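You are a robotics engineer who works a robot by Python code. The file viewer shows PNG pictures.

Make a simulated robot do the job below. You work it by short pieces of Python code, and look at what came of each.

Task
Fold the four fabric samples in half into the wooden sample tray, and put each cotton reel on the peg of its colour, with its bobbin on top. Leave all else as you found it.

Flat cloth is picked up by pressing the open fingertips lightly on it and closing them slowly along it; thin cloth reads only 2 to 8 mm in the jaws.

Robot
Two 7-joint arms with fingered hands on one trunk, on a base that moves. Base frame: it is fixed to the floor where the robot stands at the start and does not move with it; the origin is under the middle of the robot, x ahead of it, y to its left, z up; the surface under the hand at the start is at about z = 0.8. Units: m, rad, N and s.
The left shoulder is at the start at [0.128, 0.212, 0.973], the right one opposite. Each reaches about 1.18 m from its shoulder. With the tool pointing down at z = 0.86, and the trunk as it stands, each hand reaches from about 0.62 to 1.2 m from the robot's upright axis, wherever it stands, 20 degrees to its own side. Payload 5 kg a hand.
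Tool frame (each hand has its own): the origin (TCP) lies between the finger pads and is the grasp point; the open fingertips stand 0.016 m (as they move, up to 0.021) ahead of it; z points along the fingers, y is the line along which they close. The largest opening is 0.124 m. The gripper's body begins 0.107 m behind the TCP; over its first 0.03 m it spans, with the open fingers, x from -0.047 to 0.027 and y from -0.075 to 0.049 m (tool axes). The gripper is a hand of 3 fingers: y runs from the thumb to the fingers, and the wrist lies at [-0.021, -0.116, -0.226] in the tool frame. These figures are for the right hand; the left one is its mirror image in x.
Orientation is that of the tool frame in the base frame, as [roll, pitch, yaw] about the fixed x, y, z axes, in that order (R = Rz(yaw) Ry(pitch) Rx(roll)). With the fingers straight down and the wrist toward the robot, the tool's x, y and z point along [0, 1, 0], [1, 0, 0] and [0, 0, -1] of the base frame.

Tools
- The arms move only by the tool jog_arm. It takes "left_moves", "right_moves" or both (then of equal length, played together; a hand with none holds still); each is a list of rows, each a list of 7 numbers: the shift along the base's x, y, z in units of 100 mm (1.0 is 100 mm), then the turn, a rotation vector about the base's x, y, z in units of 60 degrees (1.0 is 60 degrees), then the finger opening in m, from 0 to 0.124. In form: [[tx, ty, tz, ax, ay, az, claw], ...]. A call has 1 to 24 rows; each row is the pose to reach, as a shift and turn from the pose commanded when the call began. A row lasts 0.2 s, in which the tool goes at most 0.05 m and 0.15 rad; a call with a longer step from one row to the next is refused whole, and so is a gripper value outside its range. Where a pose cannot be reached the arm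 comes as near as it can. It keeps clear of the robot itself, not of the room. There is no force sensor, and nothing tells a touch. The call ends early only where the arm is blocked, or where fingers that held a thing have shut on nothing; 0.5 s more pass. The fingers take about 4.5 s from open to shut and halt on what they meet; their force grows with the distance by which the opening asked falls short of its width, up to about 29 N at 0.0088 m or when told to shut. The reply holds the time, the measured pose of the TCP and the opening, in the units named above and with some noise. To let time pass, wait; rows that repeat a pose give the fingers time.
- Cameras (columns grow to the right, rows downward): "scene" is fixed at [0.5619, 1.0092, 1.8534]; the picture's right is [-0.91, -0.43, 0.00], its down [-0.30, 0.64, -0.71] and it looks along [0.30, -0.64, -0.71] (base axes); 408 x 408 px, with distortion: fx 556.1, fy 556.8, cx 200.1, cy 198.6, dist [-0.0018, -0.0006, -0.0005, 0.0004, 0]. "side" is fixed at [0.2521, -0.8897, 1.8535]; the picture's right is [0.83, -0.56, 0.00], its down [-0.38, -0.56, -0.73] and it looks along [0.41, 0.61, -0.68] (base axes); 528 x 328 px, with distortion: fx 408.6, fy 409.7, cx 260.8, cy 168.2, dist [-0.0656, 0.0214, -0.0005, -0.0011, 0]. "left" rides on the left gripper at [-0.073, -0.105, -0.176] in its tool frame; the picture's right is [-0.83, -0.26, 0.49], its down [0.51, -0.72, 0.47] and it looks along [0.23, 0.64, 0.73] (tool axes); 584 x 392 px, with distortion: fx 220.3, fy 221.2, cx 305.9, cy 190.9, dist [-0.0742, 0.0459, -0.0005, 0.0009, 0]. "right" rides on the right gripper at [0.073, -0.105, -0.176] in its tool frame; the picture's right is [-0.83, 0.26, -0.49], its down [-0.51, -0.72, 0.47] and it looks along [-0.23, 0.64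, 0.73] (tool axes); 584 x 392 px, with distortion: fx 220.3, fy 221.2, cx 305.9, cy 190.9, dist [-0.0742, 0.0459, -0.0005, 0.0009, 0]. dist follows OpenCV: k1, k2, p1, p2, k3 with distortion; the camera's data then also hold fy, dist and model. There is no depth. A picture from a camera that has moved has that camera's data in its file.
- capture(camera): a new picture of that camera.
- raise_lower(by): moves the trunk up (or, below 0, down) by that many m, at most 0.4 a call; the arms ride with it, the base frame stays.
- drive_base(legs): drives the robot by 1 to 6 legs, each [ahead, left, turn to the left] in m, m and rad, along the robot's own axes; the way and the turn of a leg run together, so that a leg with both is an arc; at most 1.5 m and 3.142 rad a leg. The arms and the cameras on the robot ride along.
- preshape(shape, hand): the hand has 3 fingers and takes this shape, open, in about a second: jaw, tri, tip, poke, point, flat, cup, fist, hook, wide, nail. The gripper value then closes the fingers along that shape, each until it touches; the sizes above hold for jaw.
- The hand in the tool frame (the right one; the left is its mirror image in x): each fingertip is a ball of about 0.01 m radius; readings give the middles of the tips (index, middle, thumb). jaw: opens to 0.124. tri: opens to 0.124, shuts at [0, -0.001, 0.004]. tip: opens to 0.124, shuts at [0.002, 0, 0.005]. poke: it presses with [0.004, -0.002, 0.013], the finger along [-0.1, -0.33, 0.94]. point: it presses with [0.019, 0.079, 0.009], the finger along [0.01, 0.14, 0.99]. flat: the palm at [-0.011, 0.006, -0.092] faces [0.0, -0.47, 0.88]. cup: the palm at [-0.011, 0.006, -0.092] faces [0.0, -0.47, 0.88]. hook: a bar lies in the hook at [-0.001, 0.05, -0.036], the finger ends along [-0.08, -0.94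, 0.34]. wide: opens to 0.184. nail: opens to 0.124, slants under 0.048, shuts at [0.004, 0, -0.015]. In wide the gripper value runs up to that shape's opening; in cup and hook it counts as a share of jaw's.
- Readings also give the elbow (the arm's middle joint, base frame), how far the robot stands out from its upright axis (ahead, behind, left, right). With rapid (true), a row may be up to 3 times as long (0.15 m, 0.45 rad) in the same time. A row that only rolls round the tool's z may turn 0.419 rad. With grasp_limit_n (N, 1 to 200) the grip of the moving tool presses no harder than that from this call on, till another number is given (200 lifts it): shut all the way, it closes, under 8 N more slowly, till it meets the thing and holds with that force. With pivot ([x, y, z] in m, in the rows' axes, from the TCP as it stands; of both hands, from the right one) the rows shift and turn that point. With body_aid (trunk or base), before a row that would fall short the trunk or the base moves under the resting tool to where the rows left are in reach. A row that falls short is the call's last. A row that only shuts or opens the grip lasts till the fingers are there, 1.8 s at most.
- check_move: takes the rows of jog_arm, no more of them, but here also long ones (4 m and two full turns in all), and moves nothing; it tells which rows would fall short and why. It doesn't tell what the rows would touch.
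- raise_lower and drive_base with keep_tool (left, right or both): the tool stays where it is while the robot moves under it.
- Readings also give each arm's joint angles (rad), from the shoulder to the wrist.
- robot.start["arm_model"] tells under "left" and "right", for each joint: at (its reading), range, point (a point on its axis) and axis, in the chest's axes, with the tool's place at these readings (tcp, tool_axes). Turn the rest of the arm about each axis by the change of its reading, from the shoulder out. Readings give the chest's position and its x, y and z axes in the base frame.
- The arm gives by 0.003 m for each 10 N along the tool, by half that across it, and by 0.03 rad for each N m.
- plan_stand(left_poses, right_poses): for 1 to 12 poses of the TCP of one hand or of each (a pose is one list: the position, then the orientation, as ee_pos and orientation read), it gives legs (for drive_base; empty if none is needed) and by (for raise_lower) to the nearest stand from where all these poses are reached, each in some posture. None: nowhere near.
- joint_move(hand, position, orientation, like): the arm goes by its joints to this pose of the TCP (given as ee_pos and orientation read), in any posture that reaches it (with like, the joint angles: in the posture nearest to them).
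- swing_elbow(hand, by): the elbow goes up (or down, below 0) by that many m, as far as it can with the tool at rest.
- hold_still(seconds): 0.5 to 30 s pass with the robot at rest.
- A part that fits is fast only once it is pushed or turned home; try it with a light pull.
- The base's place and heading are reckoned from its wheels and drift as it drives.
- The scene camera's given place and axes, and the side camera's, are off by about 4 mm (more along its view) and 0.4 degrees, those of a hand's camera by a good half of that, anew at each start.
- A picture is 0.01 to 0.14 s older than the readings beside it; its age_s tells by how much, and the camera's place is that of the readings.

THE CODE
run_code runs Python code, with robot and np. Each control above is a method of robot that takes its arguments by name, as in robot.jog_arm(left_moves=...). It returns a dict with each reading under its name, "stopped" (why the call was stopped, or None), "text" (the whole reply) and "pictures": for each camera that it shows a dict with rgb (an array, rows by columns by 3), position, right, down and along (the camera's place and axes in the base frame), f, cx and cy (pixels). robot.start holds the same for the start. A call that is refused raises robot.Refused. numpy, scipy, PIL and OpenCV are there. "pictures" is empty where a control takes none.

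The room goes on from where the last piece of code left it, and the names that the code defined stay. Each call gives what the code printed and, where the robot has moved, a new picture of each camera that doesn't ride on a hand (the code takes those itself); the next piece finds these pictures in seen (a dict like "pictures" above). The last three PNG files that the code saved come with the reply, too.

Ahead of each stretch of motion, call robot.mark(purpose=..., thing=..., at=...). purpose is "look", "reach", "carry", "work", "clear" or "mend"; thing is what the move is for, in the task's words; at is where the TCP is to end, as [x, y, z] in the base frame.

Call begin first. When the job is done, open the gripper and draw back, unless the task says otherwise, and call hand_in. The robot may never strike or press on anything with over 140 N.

Request:
begin()

```text
The code runs in /workdir/runs/start0.
time: 0.0
left_ee_pos: [0.5809, 0.3954, 1.0152]
left_orientation: [-3.14, -0.003, 1.566]
left_grip_width: 0.1239
left_shape: jaw
left_fingertips: [[-0.0093, 0.0701, 0.004], [0.0158, 0.0715, 0.005], [-0.0002, -0.0719, 0.0027]]
left_joint angles: [2.086, 1.424, -0.623, 2.213, 1.538, -1.712, 0.724]
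left_elbow: [0.223, 0.682, 0.9821]
right_ee_pos: [0.6815, -0.1509, 0.9977]
right_orientation: [3.14, -0.003, 1.562]
right_grip_width: 0.1235
right_shape: jaw
right_fingertips: [[0.0088, 0.071, 0.004], [-0.0164, 0.0716, 0.0051], [0.001, -0.0721, 0.0025]]
right_joint angles: [2.555, 0.904, -1.258, 2.142, 1.367, -1.698, 1.196]
right_elbow: [0.437, -0.566, 1.0661]
trunk travel left (down, up): [-0.167, 0.396]
robot x, y, heading: [0.0001, 0.0007, -0.001]
stands out: [0.77, 0.3, 0.77, 0.65]
chest position: [0.1129, 0.0, 0.9866]
chest axes: [[0.7453, 0.0, -0.6668], [0.0, 1.0, 0.0], [0.6668, 0.0, 0.7453]]
at 0 s; pictures: scene, side
```

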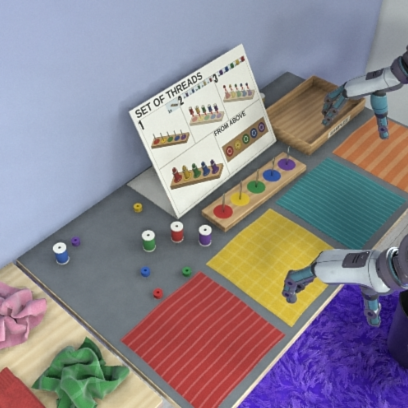

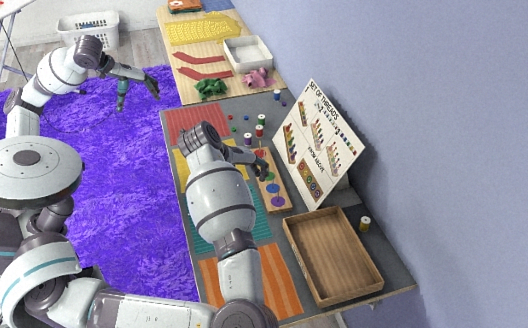

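```python
import cv2, json
from PIL import Image
print(robot.start.keys())
for k,v in robot.start.items():
    if k not in ('pictures','text'): print(k, v)
P = robot.start['pictures']
for n,p in P.items():
    print(n, {k:(v if k!='rgb' else v.shape) for k,v in p.items()})
def save(img,name,s=1,box=None):
    a=img
    if box is not None:
        x0,y0,x1,y1=box
        a=a[y0:y1,x0:x1]
    a=cv2.resize(np.ascontiguousarray(a),None,fx=s,fy=s,interpolation=cv2.INTER_CUBIC)
    Image.fromarray(a).save(name)
save(P['scene']['rgb'],'scene.png',3)
save(P['side']['rgb'],'side.png',3)
```

```text
dict_keys(['stopped', 'text', 'time', 'left_ee_pos', 'left_orientation', 'left_grip_width', 'left_shape', 'left_fingertips', 'left_joint angles', 'left_elbow', 'right_ee_pos', 'right_orientation', 'right_grip_width', 'right_shape', 'right_fingertips', 'right_joint angles', 'right_elbow', 'trunk travel left (down, up)', 'robot x, y, heading', 'stands out', 'chest position', 'chest axes', 'pictures', 'arm_model'])
stopped None
time 0.0
left_ee_pos [0.5809, 0.3954, 1.0152]
left_orientation [-3.14, -0.003, 1.566]
left_grip_width 0.1239
left_shape jaw
left_fingertips [[-0.0093, 0.0701, 0.004], [0.0158, 0.0715, 0.005], [-0.0002, -0.0719, 0.0027]]
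left_joint angles [2.086, 1.424, -0.623, 2.213, 1.538, -1.712, 0.724]
left_elbow [0.223, 0.682, 0.9821]
right_ee_pos [0.6815, -0.1509, 0.9977]
right_orientation [3.14, -0.003, 1.562]
right_grip_width 0.1235
right_shape jaw
right_fingertips [[0.0088, 0.071, 0.004], [-0.0164, 0.0716, 0.0051], [0.001, -0.0721, 0.0025]]
right_joint angles [2.555, 0.904, -1.258, 2.142, 1.367, -1.698, 1.196]
right_elbow [0.437, -0.566, 1.0661]
trunk travel left (down, up) [-0.167, 0.396]
robot x, y, heading [0.0001, 0.0007, -0.001]
stands out [0.77, 0.3, 0.77, 0.65]
chest position [0.1129, 0.0, 0.9866]
chest axes [[0.7453, 0.0, -0.6668], [0.0, 1.0, 0.0], [0.6668, 0.0, 0.7453]]
arm_model {'left': {'at': [2.08532, 1.42332, -0.62361, 2.21255, 1.53711, -1.71217, 0.72466], 'range': [[-1.15192, 2.96706], [-0.40143, 2.56563], [-2.56563, 2.56563], [0.03491, 2.51327], [-2.86234, 2.86234], [-2.00713, 2.00713], [-3.00197, 3.00197]], 'point': [[0.02, 0.1279, 0.0], [0.02, 0.2117, 0.0], [0.0384, 0.3537, 0.0104], [0.0849, 0.6819, 0.0702], [0.0917, 0.6151, 0.1996], [0.0936, 0.4166, 0.425], [0.1475, 0.4166, 0.4142]], 'axis': [[0.0, -1.0, 0.0], [-0.4921, 0.0, 0.8706], [-0.1279, -0.9891, -0.0723], [0.9864, -0.1193, -0.1133], [-0.0063, 0.6609, -0.7505], [-0.131, -0.7445, -0.6546], [-0.9806, 0.0001, 0.1961]], 'slides': [False, False, False, False, False, False, False], 'tcp': [0.33, 0.3955, 0.3334], 'tool_axes': [[0.0014, 1.0, 0.0062], [0.7467, -0.0052, 0.6651], [0.6651, 0.0037, -0.7467]]}, 'right': {'at': [2.55603, 0.90321, -1.25873, 2.14152, 1.36659, -1.69873, 1.19625], 'range': [[-1.15192, 2.96706], [-0.40143, 2.56563], [-2.56563, 2.56563], [0.03491, 2.51327], [-2.86234, 2.86234], [-2.00713, 2.00713], [-3.00197, 3.00197]], 'point': [[0.02, -0.128, 0.0], [0.02, -0.2117, 0.0], [0.0691, -0.3244, 0.074], [0.1893, -0.5663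, 0.2753], [0.1953, -0.4486, 0.3611], [0.1795, -0.1723, 0.4777], [0.2335, -0.1724, 0.4672]], 'axis': [[0.0, -1.0, 0.0], [0.8334, 0.0, -0.5527], [0.3422, -0.7853, 0.5159], [-0.9264, -0.1901, 0.325], [-0.0526, 0.92, 0.3883], [0.1772, -0.3741, 0.9103], [0.9814, -0.0016, -0.1917]], 'slides': [False, False, False, False, False, False, False], 'tcp': [0.4164, -0.151, 0.3876], 'tool_axes': [[0.0033, 1.0, 0.0083], [0.7438, -0.008, 0.6684], [0.6684, 0.004, -0.7438]]}}
scene {'position': array([0.5619, 1.0092, 1.8534]), 'right': array([-0.9051, -0.4253,  0.    ]), 'down': array([-0.3008,  0.6401, -0.707 ]), 'along': array([ 0.3006, -0.6399, -0.7073]), 'f': 556.1, 'cx': 200.1, 'cy': 198.6, 'fy': 556.8, 'dist': array([-0.0018, -0.0006, -0.0005,  0.0004,  0.    ]), 'model': 'radial', 'age_s': 0.104, 'rgb': (408, 408, 3)}
right {'position': array([ 0.5768, -0.0785,  1.1734]), 'right': array([ 0.2533, -0.8356,  0.4877]), 'down': array([-0.7247, -0.4978, -0.4765]), 'along': array([ 0.6408, -0.2327, -0.7316]), 'f': 220.3, 'cx': 305.9, 'cy': 190.9, 'fy': 221.2, 'dist': array([-0.0742,  0.0459, -0.0005,  0.0009,  0.    ]), 'model': 'radial', 'age_s': 0.038, 'rgb': (392, 584, 3)}
left {'position': array([0.4757, 0.3229, 1.191 ]), 'right': array([-0.2677, -0.8256, -0.4968]), 'down': array([-0.7194,  0.5142, -0.4669]), 'along': array([ 0.6409,  0.2324, -0.7316]), 'f': 220.3, 'cx': 305.9, 'cy': 190.9, 'fy': 221.2, 'dist': array([-0.0742,  0.0459, -0.0005,  0.0009,  0.    ]), 'model': 'radial', 'age_s': 0.048, 'rgb': (392, 584, 3)}
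side {'position': array([ 0.2521, -0.8897,  1.8535]), 'right': array([ 0.8306, -0.5569,  0.    ]), 'down': array([-0.378 , -0.5638, -0.7343]), 'along': array([ 0.4089,  0.6099, -0.6788]), 'f': 408.6, 'cx': 260.8, 'cy': 168.2, 'fy': 409.7, 'dist': array([-0.0656,  0.0214, -0.0005, -0.0011,  0.    ]), 'model': 'radial', 'age_s': 0.078, 'rgb': (328, 528, 3)}
at 0 s; pictures: scene.png, side.png
```

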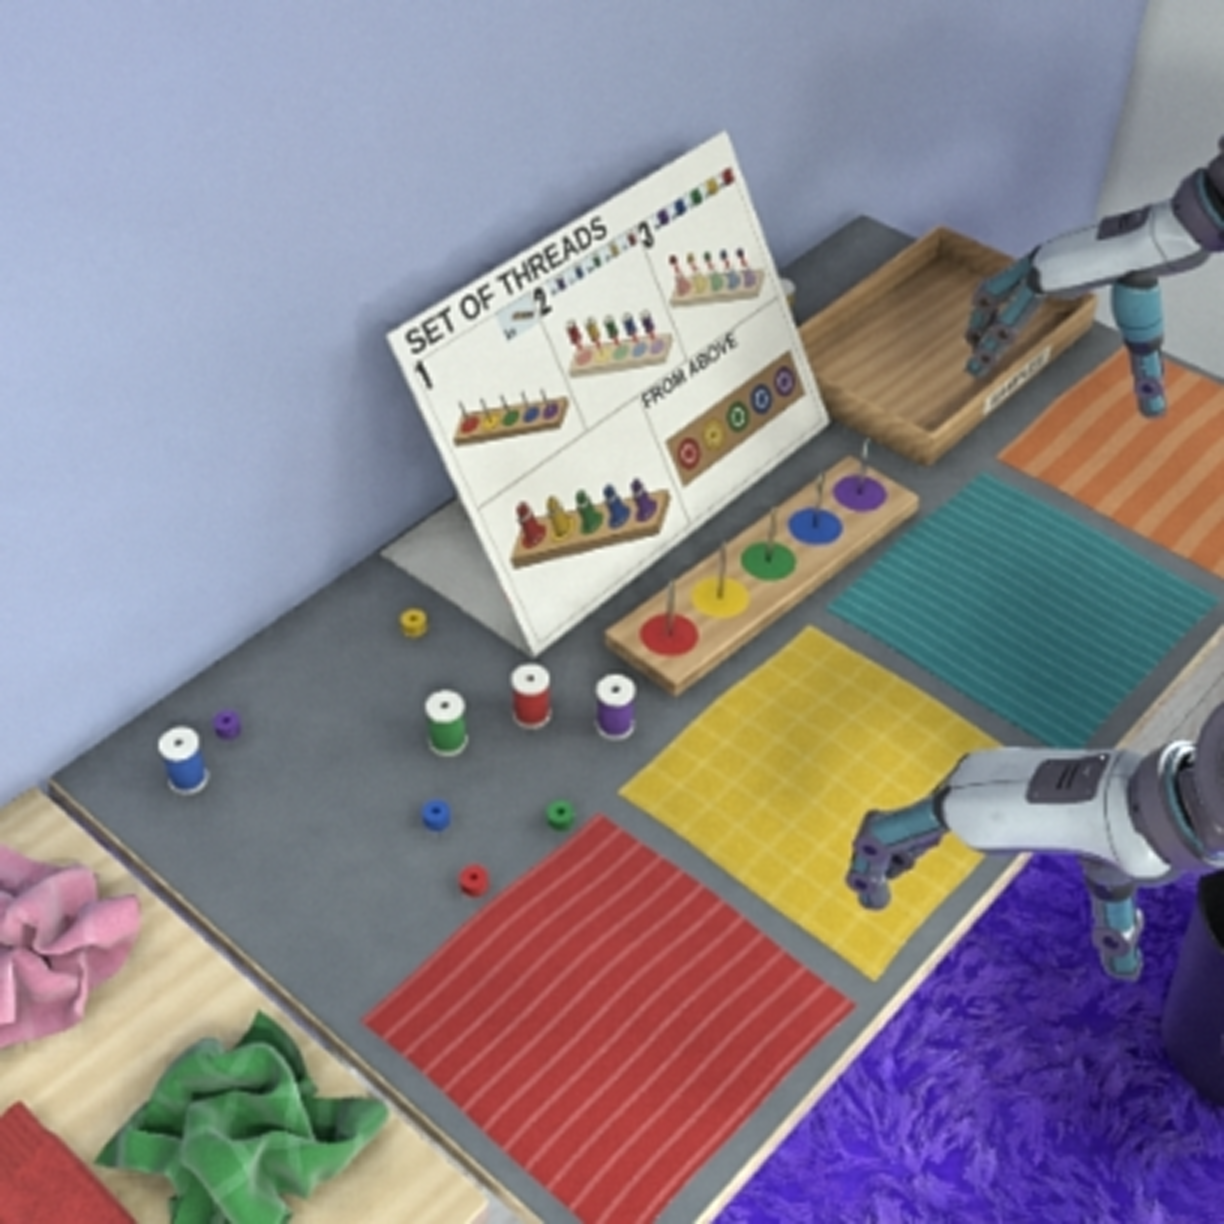

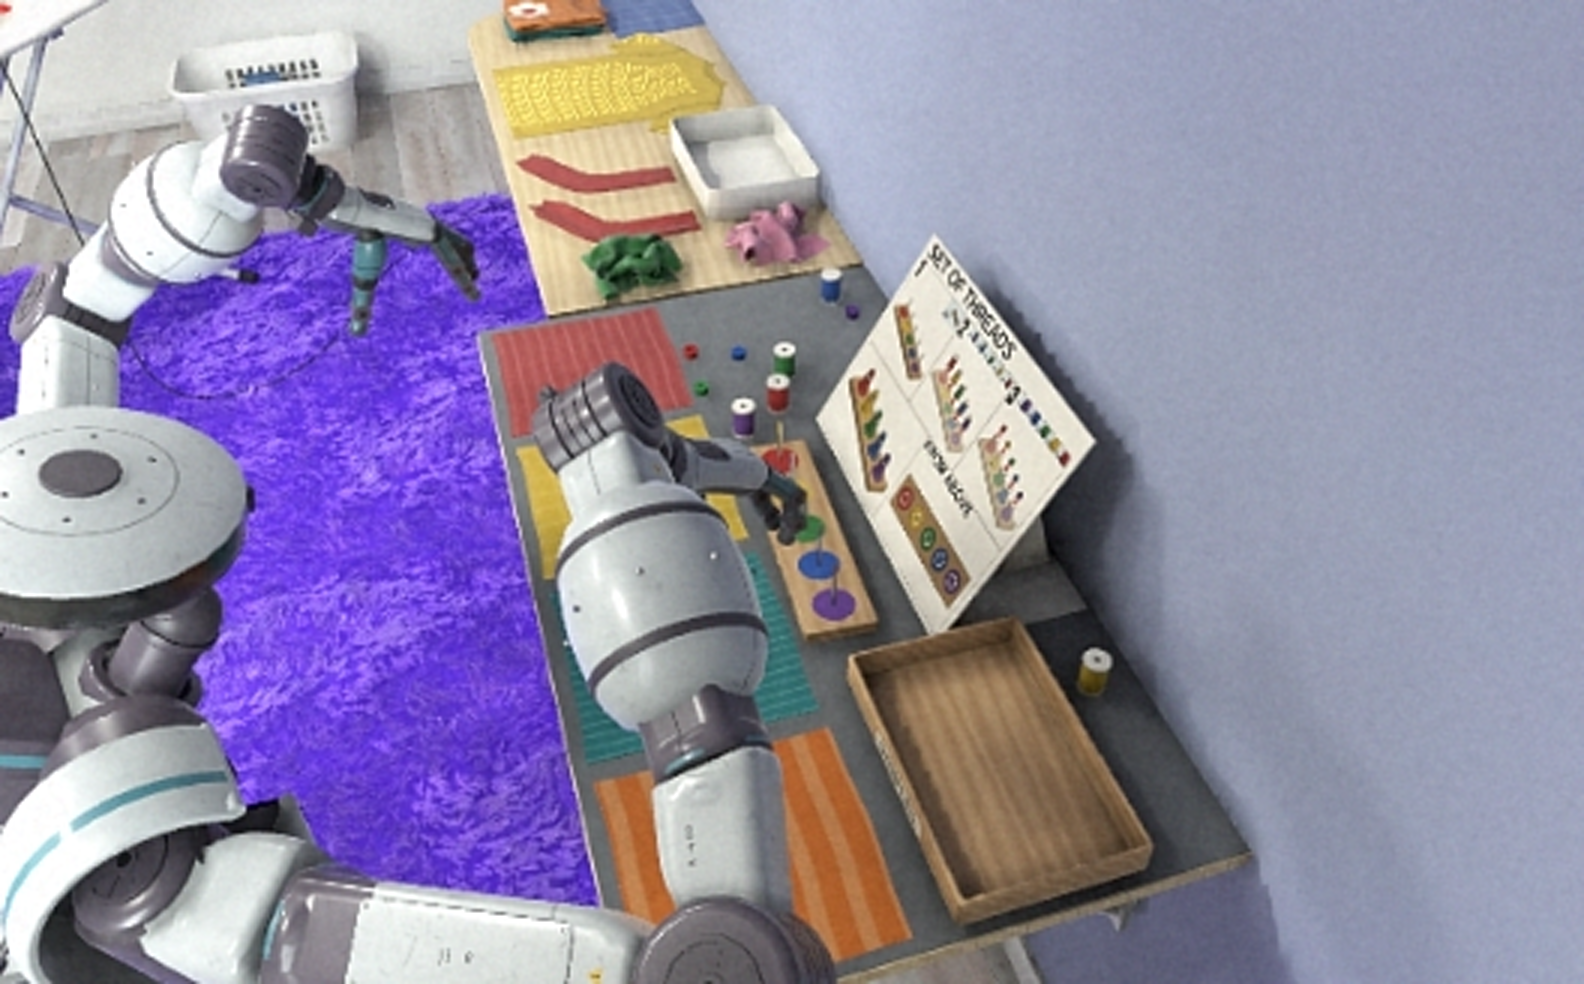

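```python
save(P['left']['rgb'],'left.png',2.5)
save(P['right']['rgb'],'right.png',2.5)
save(P['scene']['rgb'],'card.png',7,(120,35,290,225))
```

```text
at 0 s; pictures: left.png, right.png, card.png
```

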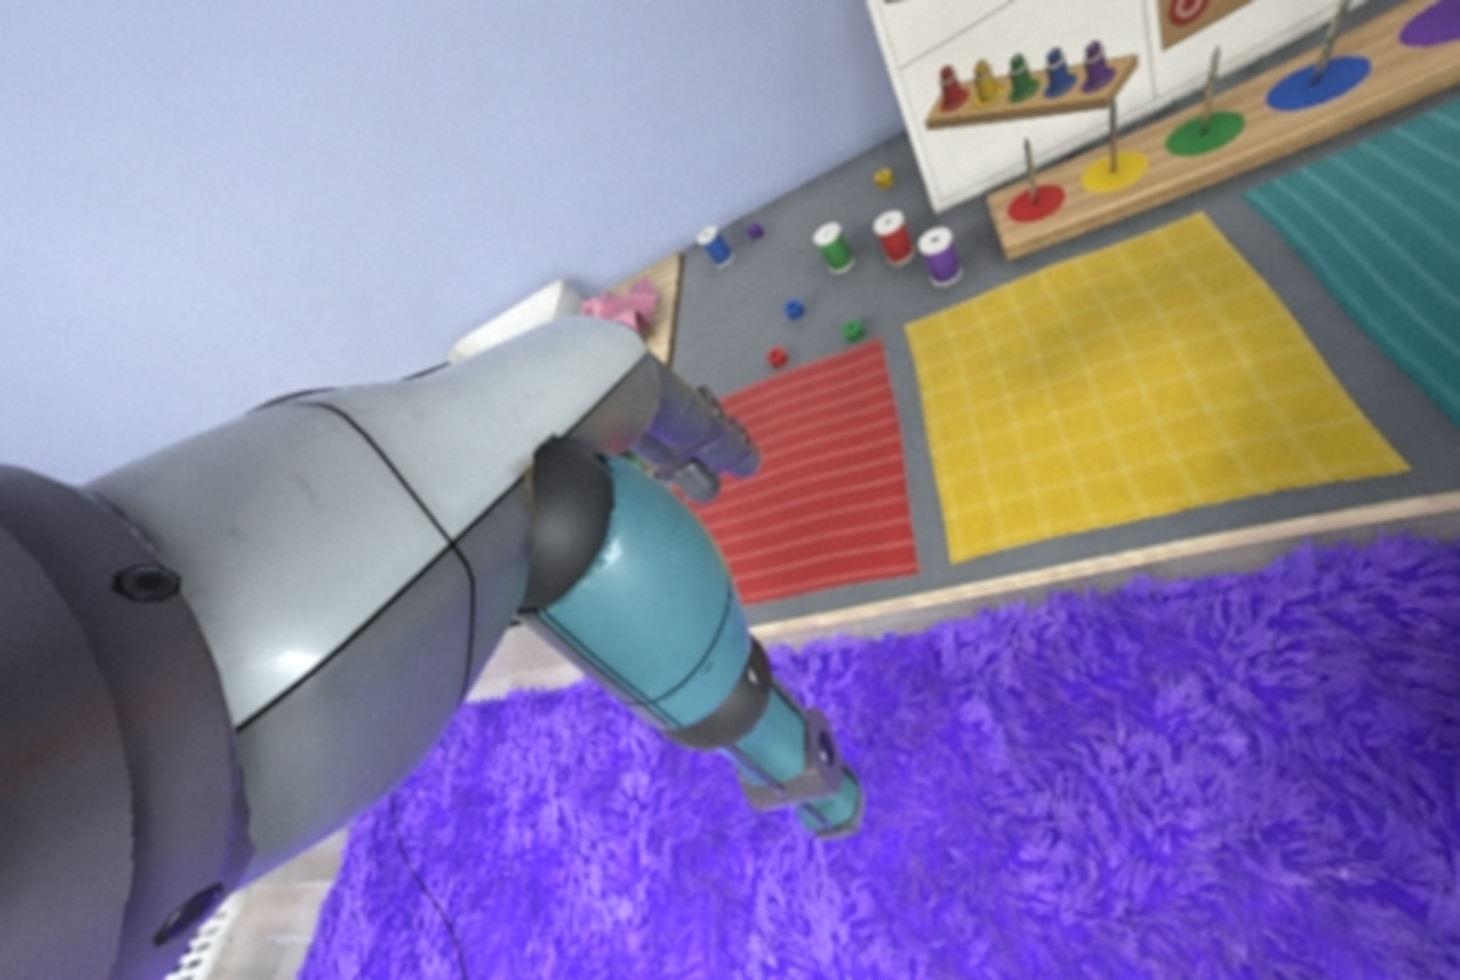

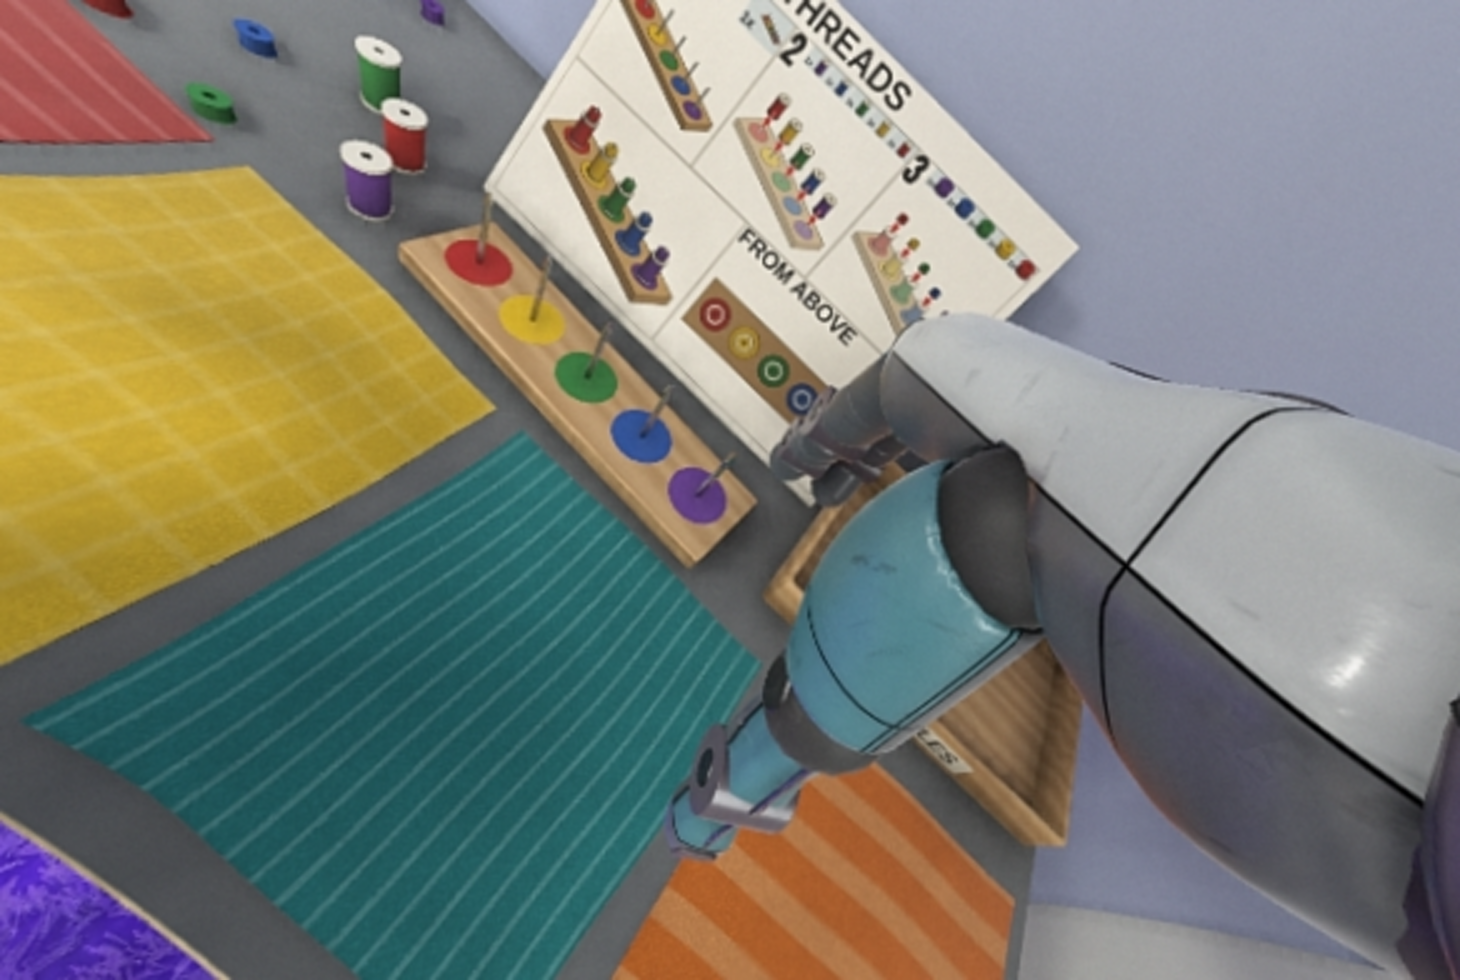

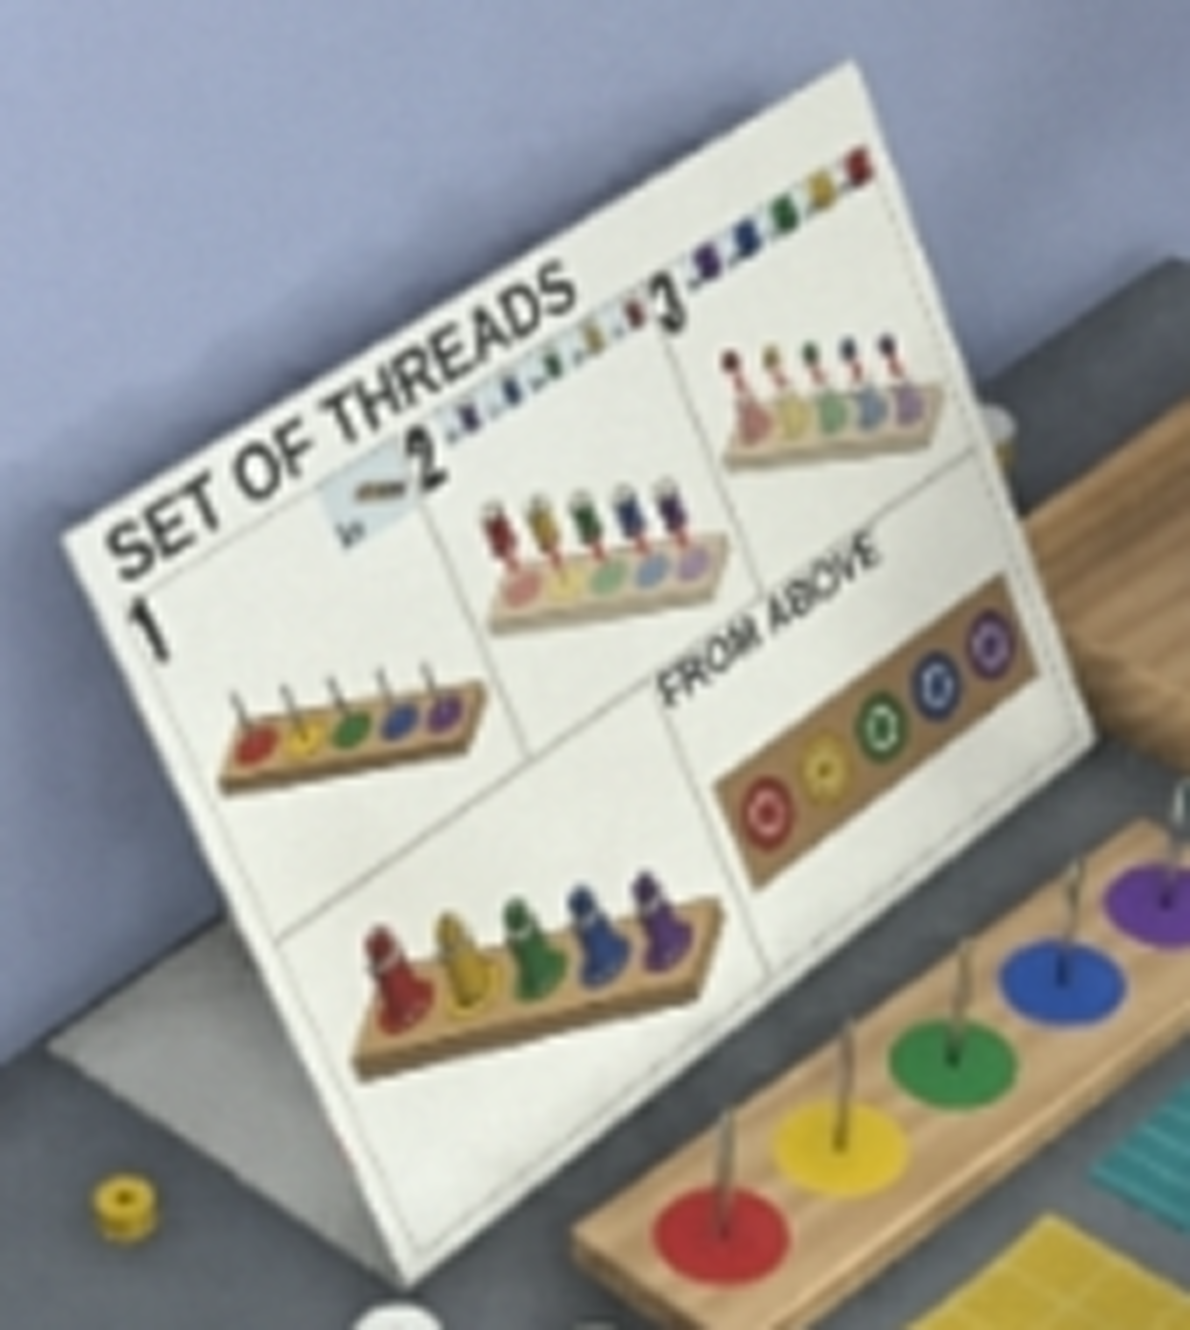

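```python
from scipy.spatial.transform import Rotation as Rot
from scipy.optimize import least_squares
np.set_printoptions(precision=4,suppress=True,linewidth=160)
def Kof(p): return np.array([[p['f'],0,p['cx']],[0,p['fy'],p['cy']],[0,0,1.]])
def Rof(p): return np.array([p['right'],p['down'],p['along']],float)
def ray(p,uv):
    q=cv2.undistortPointsIter(np.array([[uv]],float),Kof(p),np.array(p['dist'],float),None,None,(cv2.TERM_CRITERIA_COUNT|cv2.TERM_CRITERIA_EPS,60,1e-9))[0,0]
    d=Rof(p).T@np.array([q[0],q[1],1.]); return np.array(p['position'],float),d/np.linalg.norm(d)
def onz(p,uv,z):
    o,d=ray(p,uv); return o+d*(z-o[2])/d[2]
def proj(p,X):
    X=np.atleast_2d(np.array(X,float)); c=(X-p['position'])@Rof(p).T
    x=c[:,0]/c[:,2]; y=c[:,1]/c[:,2]; k1,k2,p1,p2,k3=p['dist']; r2=x*x+y*y
    f=1+k1*r2+k2*r2*r2+k3*r2**3
    xd=x*f+2*p1*x*y+p2*(r2+2*x*x); yd=y*f+p1*(r2+2*y*y)+2*p2*x*y
    r=np.stack([p['f']*xd+p['cx'],p['fy']*yd+p['cy']],1)
    return r[0] if len(r)==1 else r
def tri(obs):
    A=np.zeros((3,3));b=np.zeros(3)
    for p,uv in obs:
        o,d=ray(p,uv);M=np.eye(3)-np.outer(d,d);A+=M;b+=M@o
    X=np.linalg.solve(A,b)
    return X,[np.round(proj(p,X)-uv,1) for p,uv in obs]
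def u(x,y,s,o=(0,0)): return np.array([(x+.5)/s-.5+o[0],(y+.5)/s-.5+o[1]])
S,D,L,R=P['scene'],P['side'],P['left'],P['right']
s=lambda x,y:(S,u(x,y,3)); d=lambda x,y:(D,u(x,y,3)); l=lambda x,y:(L,u(x,y,2.5)); r=lambda x,y:(R,u(x,y,2.5))
pts={
'red_far_right':[s(602,813),d(690,408),l(881,340),r(213,140)],
'yel_far_left':[s(619,792),d(700,416),l(906,326),r(248,167)],
'yel_far_right':[s(811,626),l(1203,212),r(496,408)],
'teal_far_left':[s(828,608),l(1244,195),r(524,432)],
'teal_far_right':[s(985,473),d(818,709),r(762,660)],
'red_near_right':[s(856,1004),l(918,572)],
'yel_near_left':[s(876,980),d(516,447),l(952,563)],
'peg_red':[s(669,634),l(1036,203),r(479,262),d(779,461)],
'peg_yel':[s(720,596),l(1114,172),r(532,319)],
'peg_grn':[s(768,560),l(1205,133),r(586,377)],
'peg_blu':[s(815,525),l(1318,83),r(641,436),d(818,565)],
'peg_pur':[s(860,492),r(697,495),d(833,604)],
'tip_red':[s(672,583),l(1027,140),r(488,193)],
'tip_yel':[s(723,543),r(549,256)],
'tip_grn':[s(773,508),l(1217,47),r(610,324)],
'reel_pur':[s(615,689),d(743,406),l(936,240),r(365,156)],
'reel_red':[s(530,678),d(778,381),l(889,222),r(404,113)],
'reel_grn':[s(444,705),d(784,350),l(828,234),r(377,51)],
'reel_blu':[s(179,742),d(831,274),l(709,235)],
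'bob_grn':[s(560,811),d(701,386),l(853,327),r(208,97)],
'bob_blu':[s(436,811),d(738,351),l(793,306),r(253,31)],
'bob_red':[s(473,877),d(690,350),l(777,354)],
'bob_pur':[s(227,719),d(852,310),l(755,229)],
'bob_yel':[s(413,618),l(883,175)],
'tray_nl':[s(930,437),d(850,657),r(768,592)],
'tray_nr':[s(1094,296),d(958,903),r(1062,843)],
'tray_fr':[s(941,227),d(1150,845)],
'card_tl':[s(388,335),d(934,235)],
'card_tr':[s(725,130),d(1097,441),r(1079,247)],
'card_bl':[s(534,657),d(817,418),l(937,211),r(485,188)],
'card_br':[s(831,422),d(934,636),r(811,505)],
'table_fr':[s(862,215),d(1252,853)],
}
for k,v in pts.items():
    X,e=tri(v); print(k,X,*e)
```

```text
red_far_right [0.8948 0.284  0.8073] [2.8 2.8] [ 2.1 -0.6] [-1.4 -2.7] [-3.9  1.7]
yel_far_left [0.8923 0.2587 0.8078] [2.6 2.2] [1.5 0.1] [-2.1 -2.5] [-2.2  1.3]
yel_far_right [0.8214 0.0192 0.8017] [1.2 2.4] [-2.  -3.8] [0.6 1.8]
teal_far_left [ 0.8153 -0.0074  0.8011] [1.2 2.7] [-1.9 -4.4] [0.6 1.9]
teal_far_right [ 0.7391 -0.2376  0.811 ] [1.6 1.1] [ 1.4 -0.8] [-0.  -0.2]
red_near_right [0.663  0.3575 0.8023] [1.8 2.4] [-0.3 -3.3]
yel_near_left [0.6524 0.3359 0.811 ] [3.5 2. ] [1.  0.1] [-2.1 -2.3]
peg_red [0.9174 0.1014 0.8264] [2.7 2.6] [-2.1 -3.2] [-1.8  0.6] [1.6 0.3]
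peg_yel [0.9004 0.0377 0.8209] [1.3 2.7] [-2.  -3.7] [1.  1.9]
peg_grn [ 0.8787 -0.0233  0.8198] [1.4 2.7] [-2.3 -3.6] [1.3 1.6]
peg_blu [ 0.8509 -0.0787  0.8256] [2.9 3. ] [-2.  -4.9] [-1.2  0. ] [1.5 0.5]
peg_pur [ 0.8301 -0.1386  0.83  ] [2.5 1.7] [ 0.  -1.6] [ 1.6 -0.5]
tip_red [0.922  0.0986 0.8857] [1.3 1.7] [-2.6 -3.2] [0.8 3. ]
tip_yel [0.903  0.0394 0.8908] [0.5 1. ] [ 1.2 -0.8]
tip_grn [ 0.88   -0.0244  0.8826] [1.2 2.2] [-2.3 -3.2] [1.3 1.6]
reel_pur [0.9239 0.1965 0.8508] [2.9 2.5] [1.6 0.3] [-2.6 -2.9] [-1.7  1. ]
reel_red [0.9916 0.215  0.8509] [2.6 2.3] [1.6 0.5] [-2.5 -2.8] [-1.9  0.8]
reel_grn [1.0397 0.2699 0.851 ] [2.9 2.5] [1.8 0.3] [-2.5 -2.5] [-1.9  0.9]
reel_blu [1.2067 0.3926 0.8511] [3.1 3. ] [1.5 0.5] [-2.4 -1.4]
bob_grn [0.9217 0.3023 0.8184] [3.  2.3] [1.7 0.2] [-2.3 -2.1] [-2.1  0.8]
bob_blu [1.0093 0.3434 0.8186] [2.7 2.2] [1.8 0.1] [-2.1 -2. ] [-2.6  0.8]
bob_red [0.9526 0.3852 0.8176] [3.5 2.6] [1.5 0.2] [-2.2 -1.2]
bob_pur [1.2062 0.3364 0.8186] [3.  3.2] [1.4 0.3] [-2.1 -1.6]
bob_yel [1.1431 0.1605 0.8035] [-0.1  2.2] [ 0.5 -2. ]
tray_nl [ 0.7884 -0.2201  0.8418] [3.  3.7] [0.3 0.2] [ 4.4 -5.3]
tray_nr [ 0.7024 -0.5113  0.8469] [3.1 2.2] [ 2. -1.] [ 0.8 -3. ]
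tray_fr [ 0.8891 -0.5673  0.8496] [1.4 1.3] [ 1.7 -1.3]
card_tl [1.1591 0.1194 1.0745] [1.8 2.2] [ 1.2 -1.3]
card_tr [ 1.04   -0.2873  1.0733] [2.1 1.4] [ 1.8 -0.1] [-0.6 -2.5]
card_bl [1.0176 0.1588 0.8107] [2.5 1.8] [1.6 0.9] [-2.6 -2.8] [-2.3  0.4]
card_br [ 0.8939 -0.2372  0.821 ] [1.9 0.9] [0.6 0.9] [-0.  -3.2]
table_fr [ 0.9918 -0.6174  0.8082] [1.3 1.4] [ 1.7 -1.3]
at 0 s; pictures: none, as the robot has not moved
```

```python
import time
def cap(cam,n=1):
    ims=[];ps=[]
    for i in range(n):
        r_=robot.capture(camera=cam); p=r_['pictures'][cam]; ims.append(p['rgb'].astype(np.float32)); ps.append(p)
    q=dict(p); q['f32']=np.mean(ims,0); q['rgb']=np.clip(q['f32']+.5,0,255).astype(np.uint8)
    q['position']=np.mean([x['position'] for x in ps],0)
    M=np.mean([Rof(x) for x in ps],0); U,_,Vt=np.linalg.svd(M); M=U@Vt
    q['right'],q['down'],q['along']=M
    q['pos_sd']=np.std([x['position'] for x in ps],0); q['read']={k:v for k,v in r_.items() if k not in('pictures','text')}
    return q
t=time.time()
A0={c:cap(c,6) for c in ['scene','side','left','right']}
print(time.time()-t, [A0[c]['pos_sd'] for c in A0], A0['right']['read']['time'])
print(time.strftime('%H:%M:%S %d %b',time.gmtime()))
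save(A0['scene']['rgb'],'a.png',8,(40,190,230,310))
save(A0['right']['rgb'],'b.png',6,(70,0,320,235))
save(A0['side']['rgb'],'c.png',7,(250,170,430,320))
```

```text
Traceback (most recent call last):
  File "code4", line 15, in <module>
    print(time.time()-t, [A0[c]['pos_sd'] for c in A0], A0['right']['read']['time'])
                                                        ~~~~~~~~~~~~~~~~~~~^^^^^^^^
KeyError: 'time'
at 0 s; pictures: none, as the robot has not moved
```

```python
print([A0[c]['pos_sd'] for c in A0], A0['right']['read'])
save(A0['scene']['rgb'],'a.png',8,(40,190,230,310))
save(A0['right']['rgb'],'b.png',6,(70,0,320,235))
save(A0['side']['rgb'],'c.png',7,(250,170,430,320))
```

```text
[array([0., 0., 0.]), array([0., 0., 0.]), array([0., 0., 0.]), array([0., 0., 0.])] {'stopped': None, 'taken': ''}
at 0 s; pictures: a.png, b.png, c.png
```

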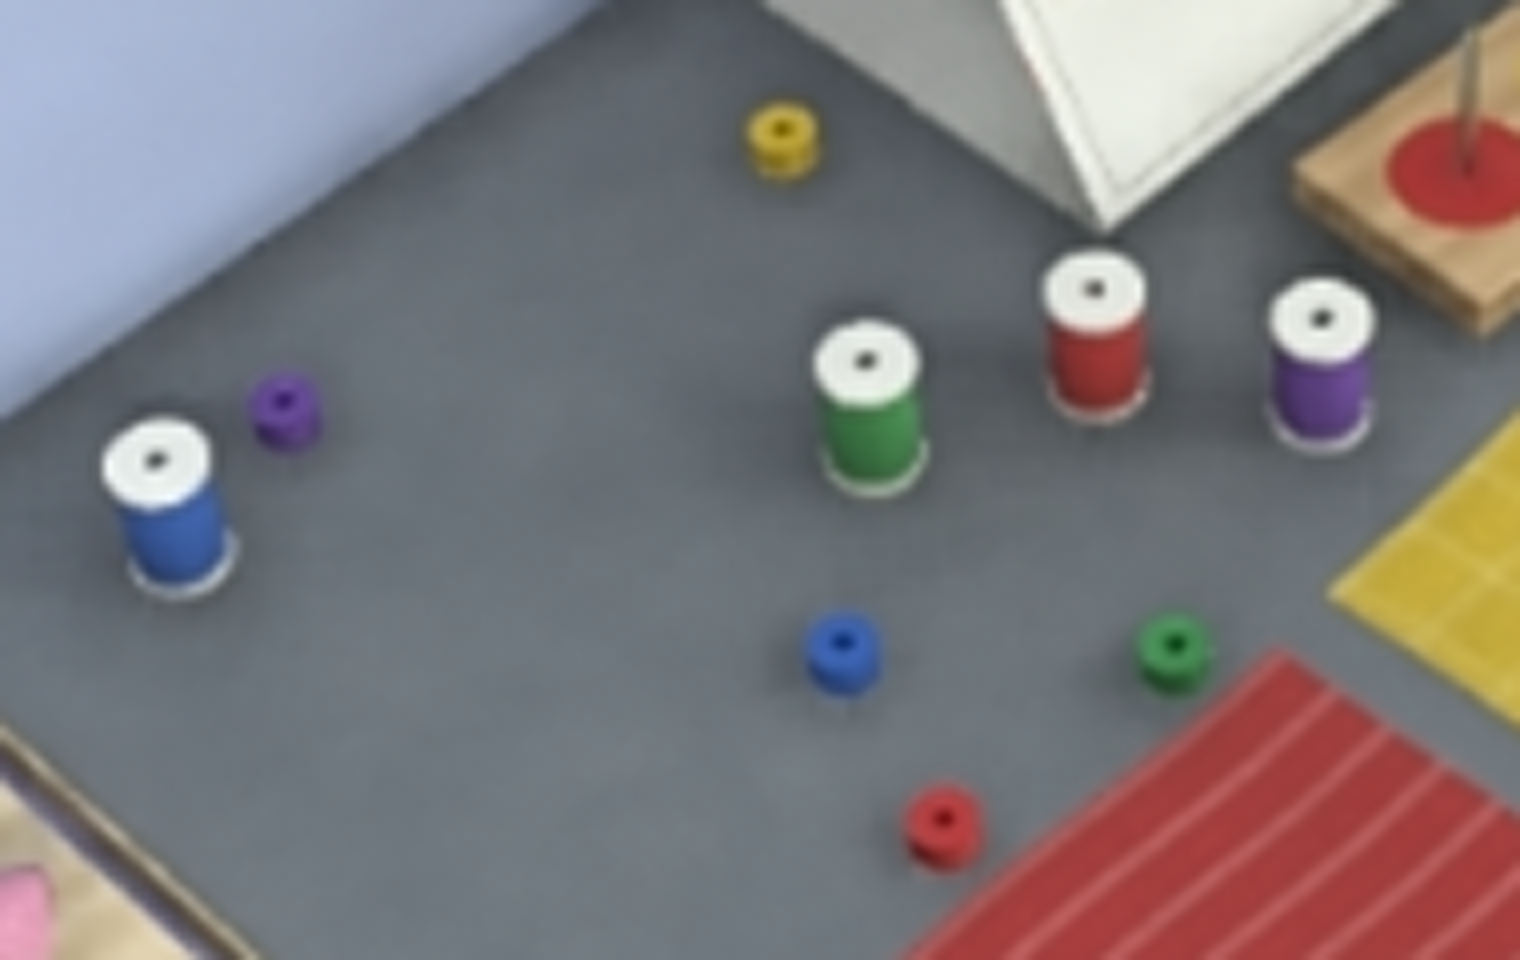

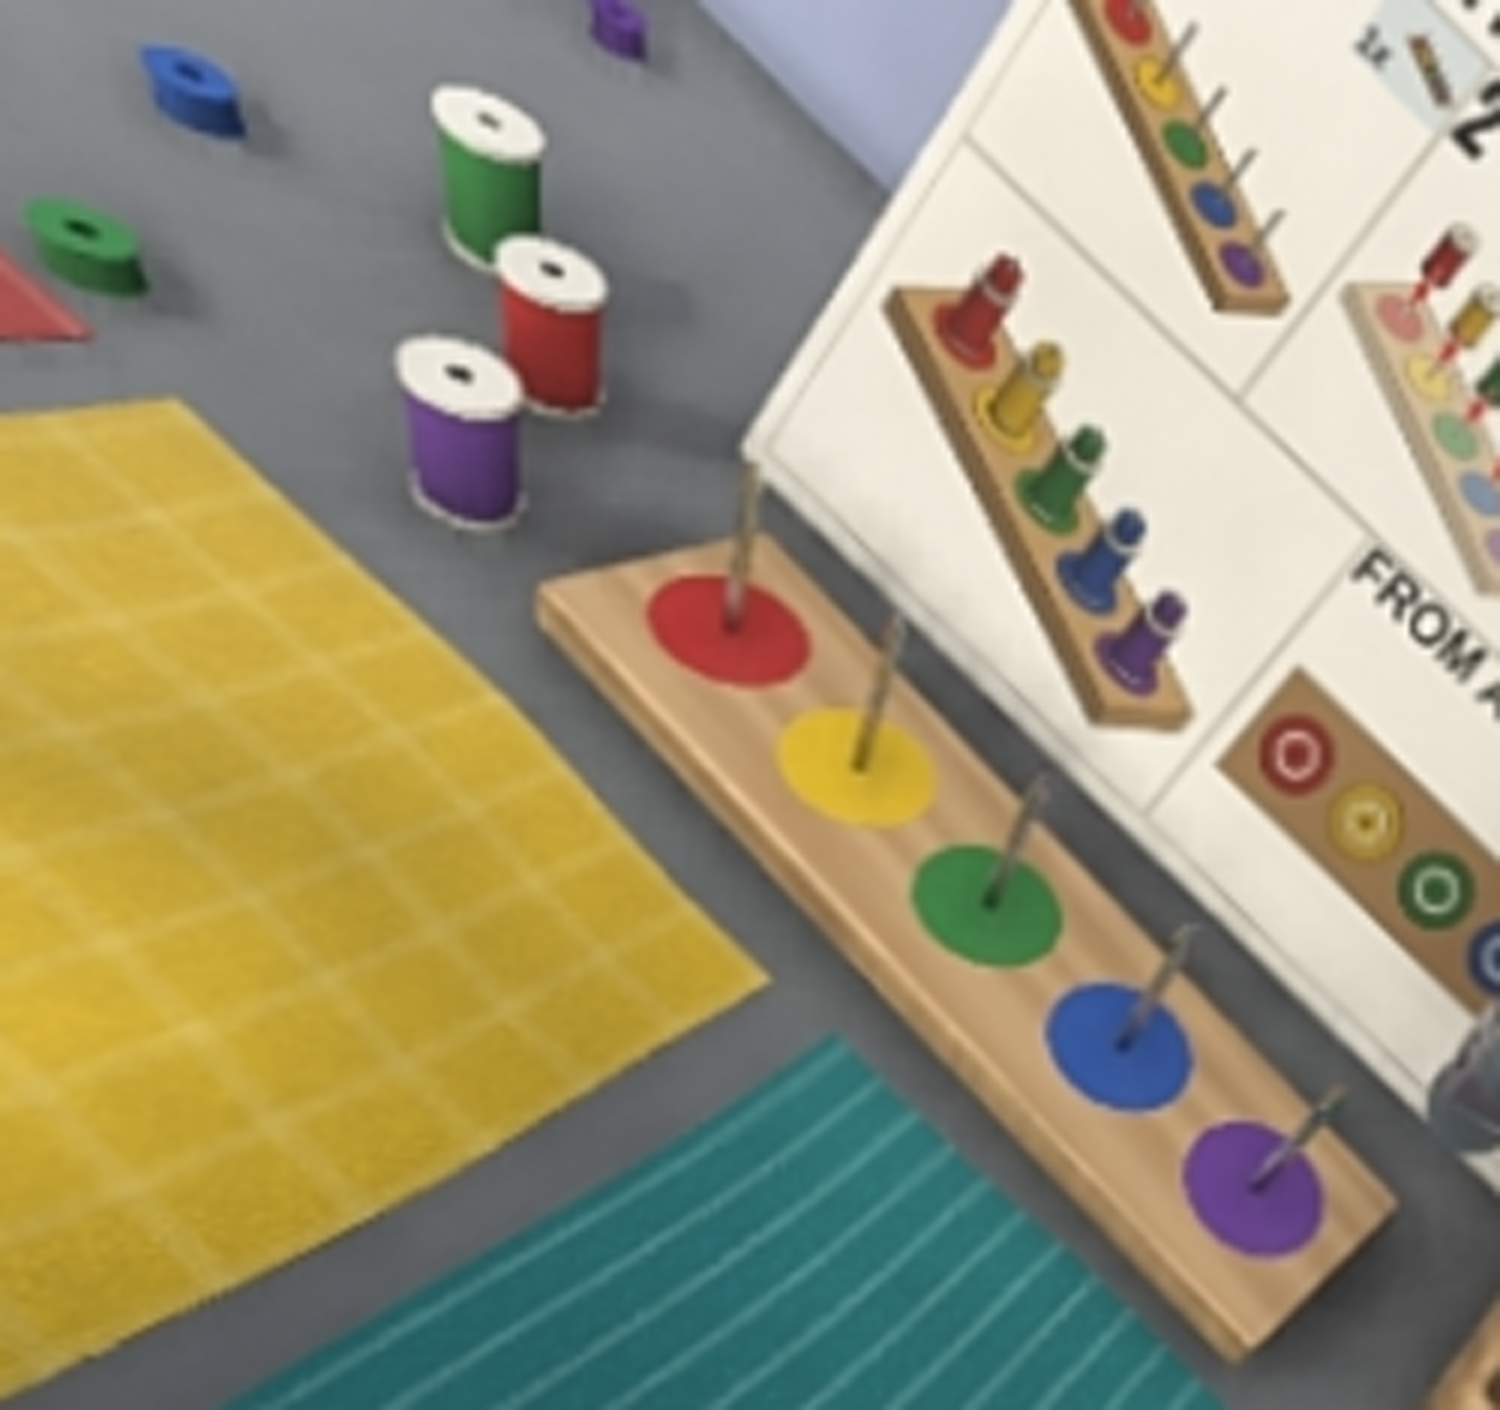

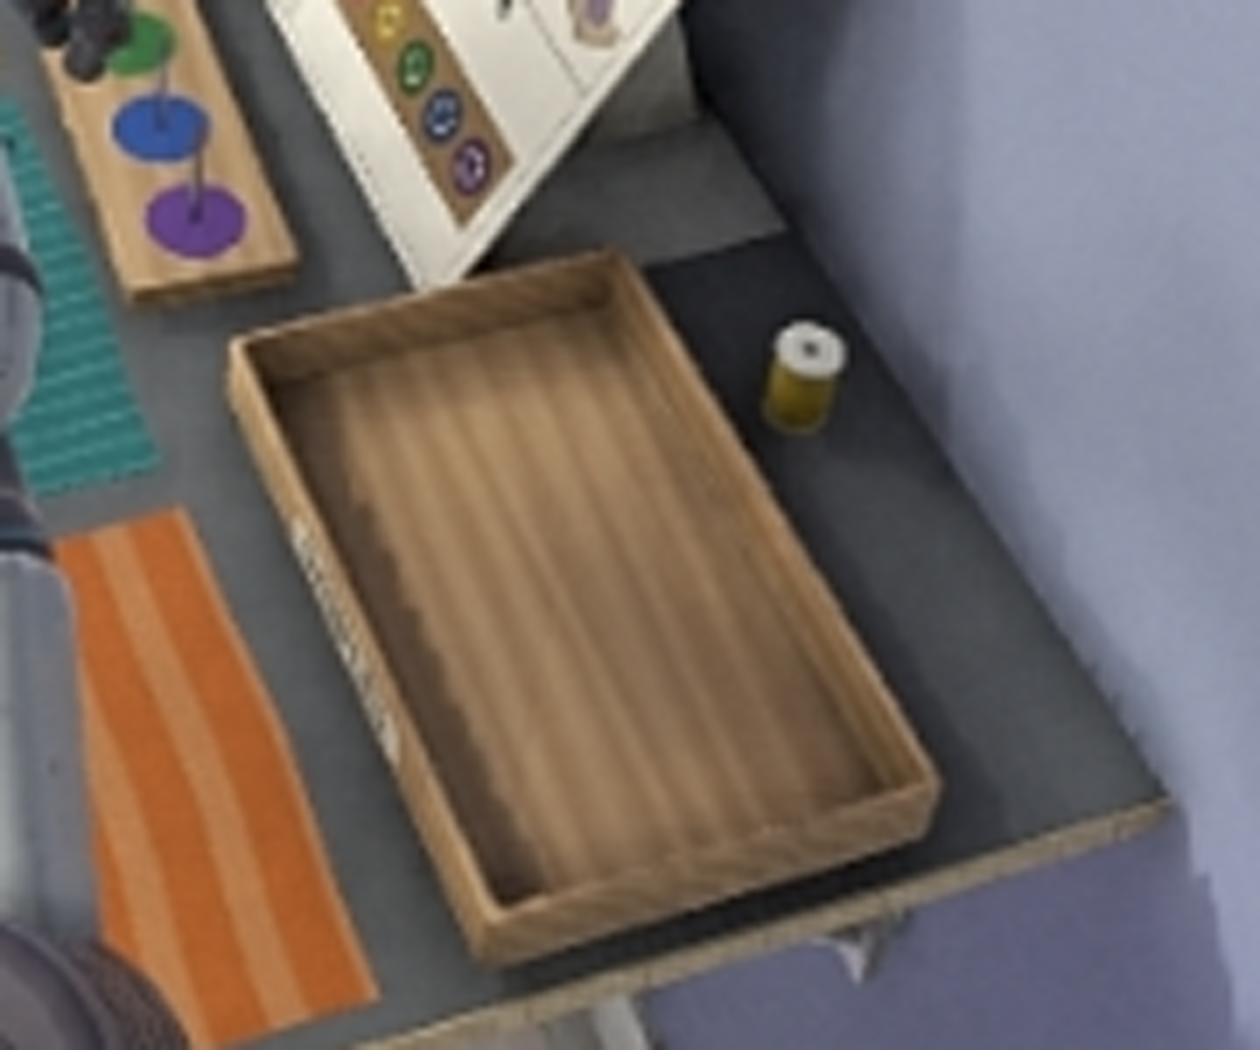

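```python
save(A0['scene']['rgb'],'a.png',7,(190,60,408,270))
save(A0['left']['rgb'],'b.png',5,(270,0,584,240))
save(A0['side']['rgb'],'c.png',10,(150,80,310,220))
```

```text
at 0 s; pictures: a.png, b.png, c.png
```

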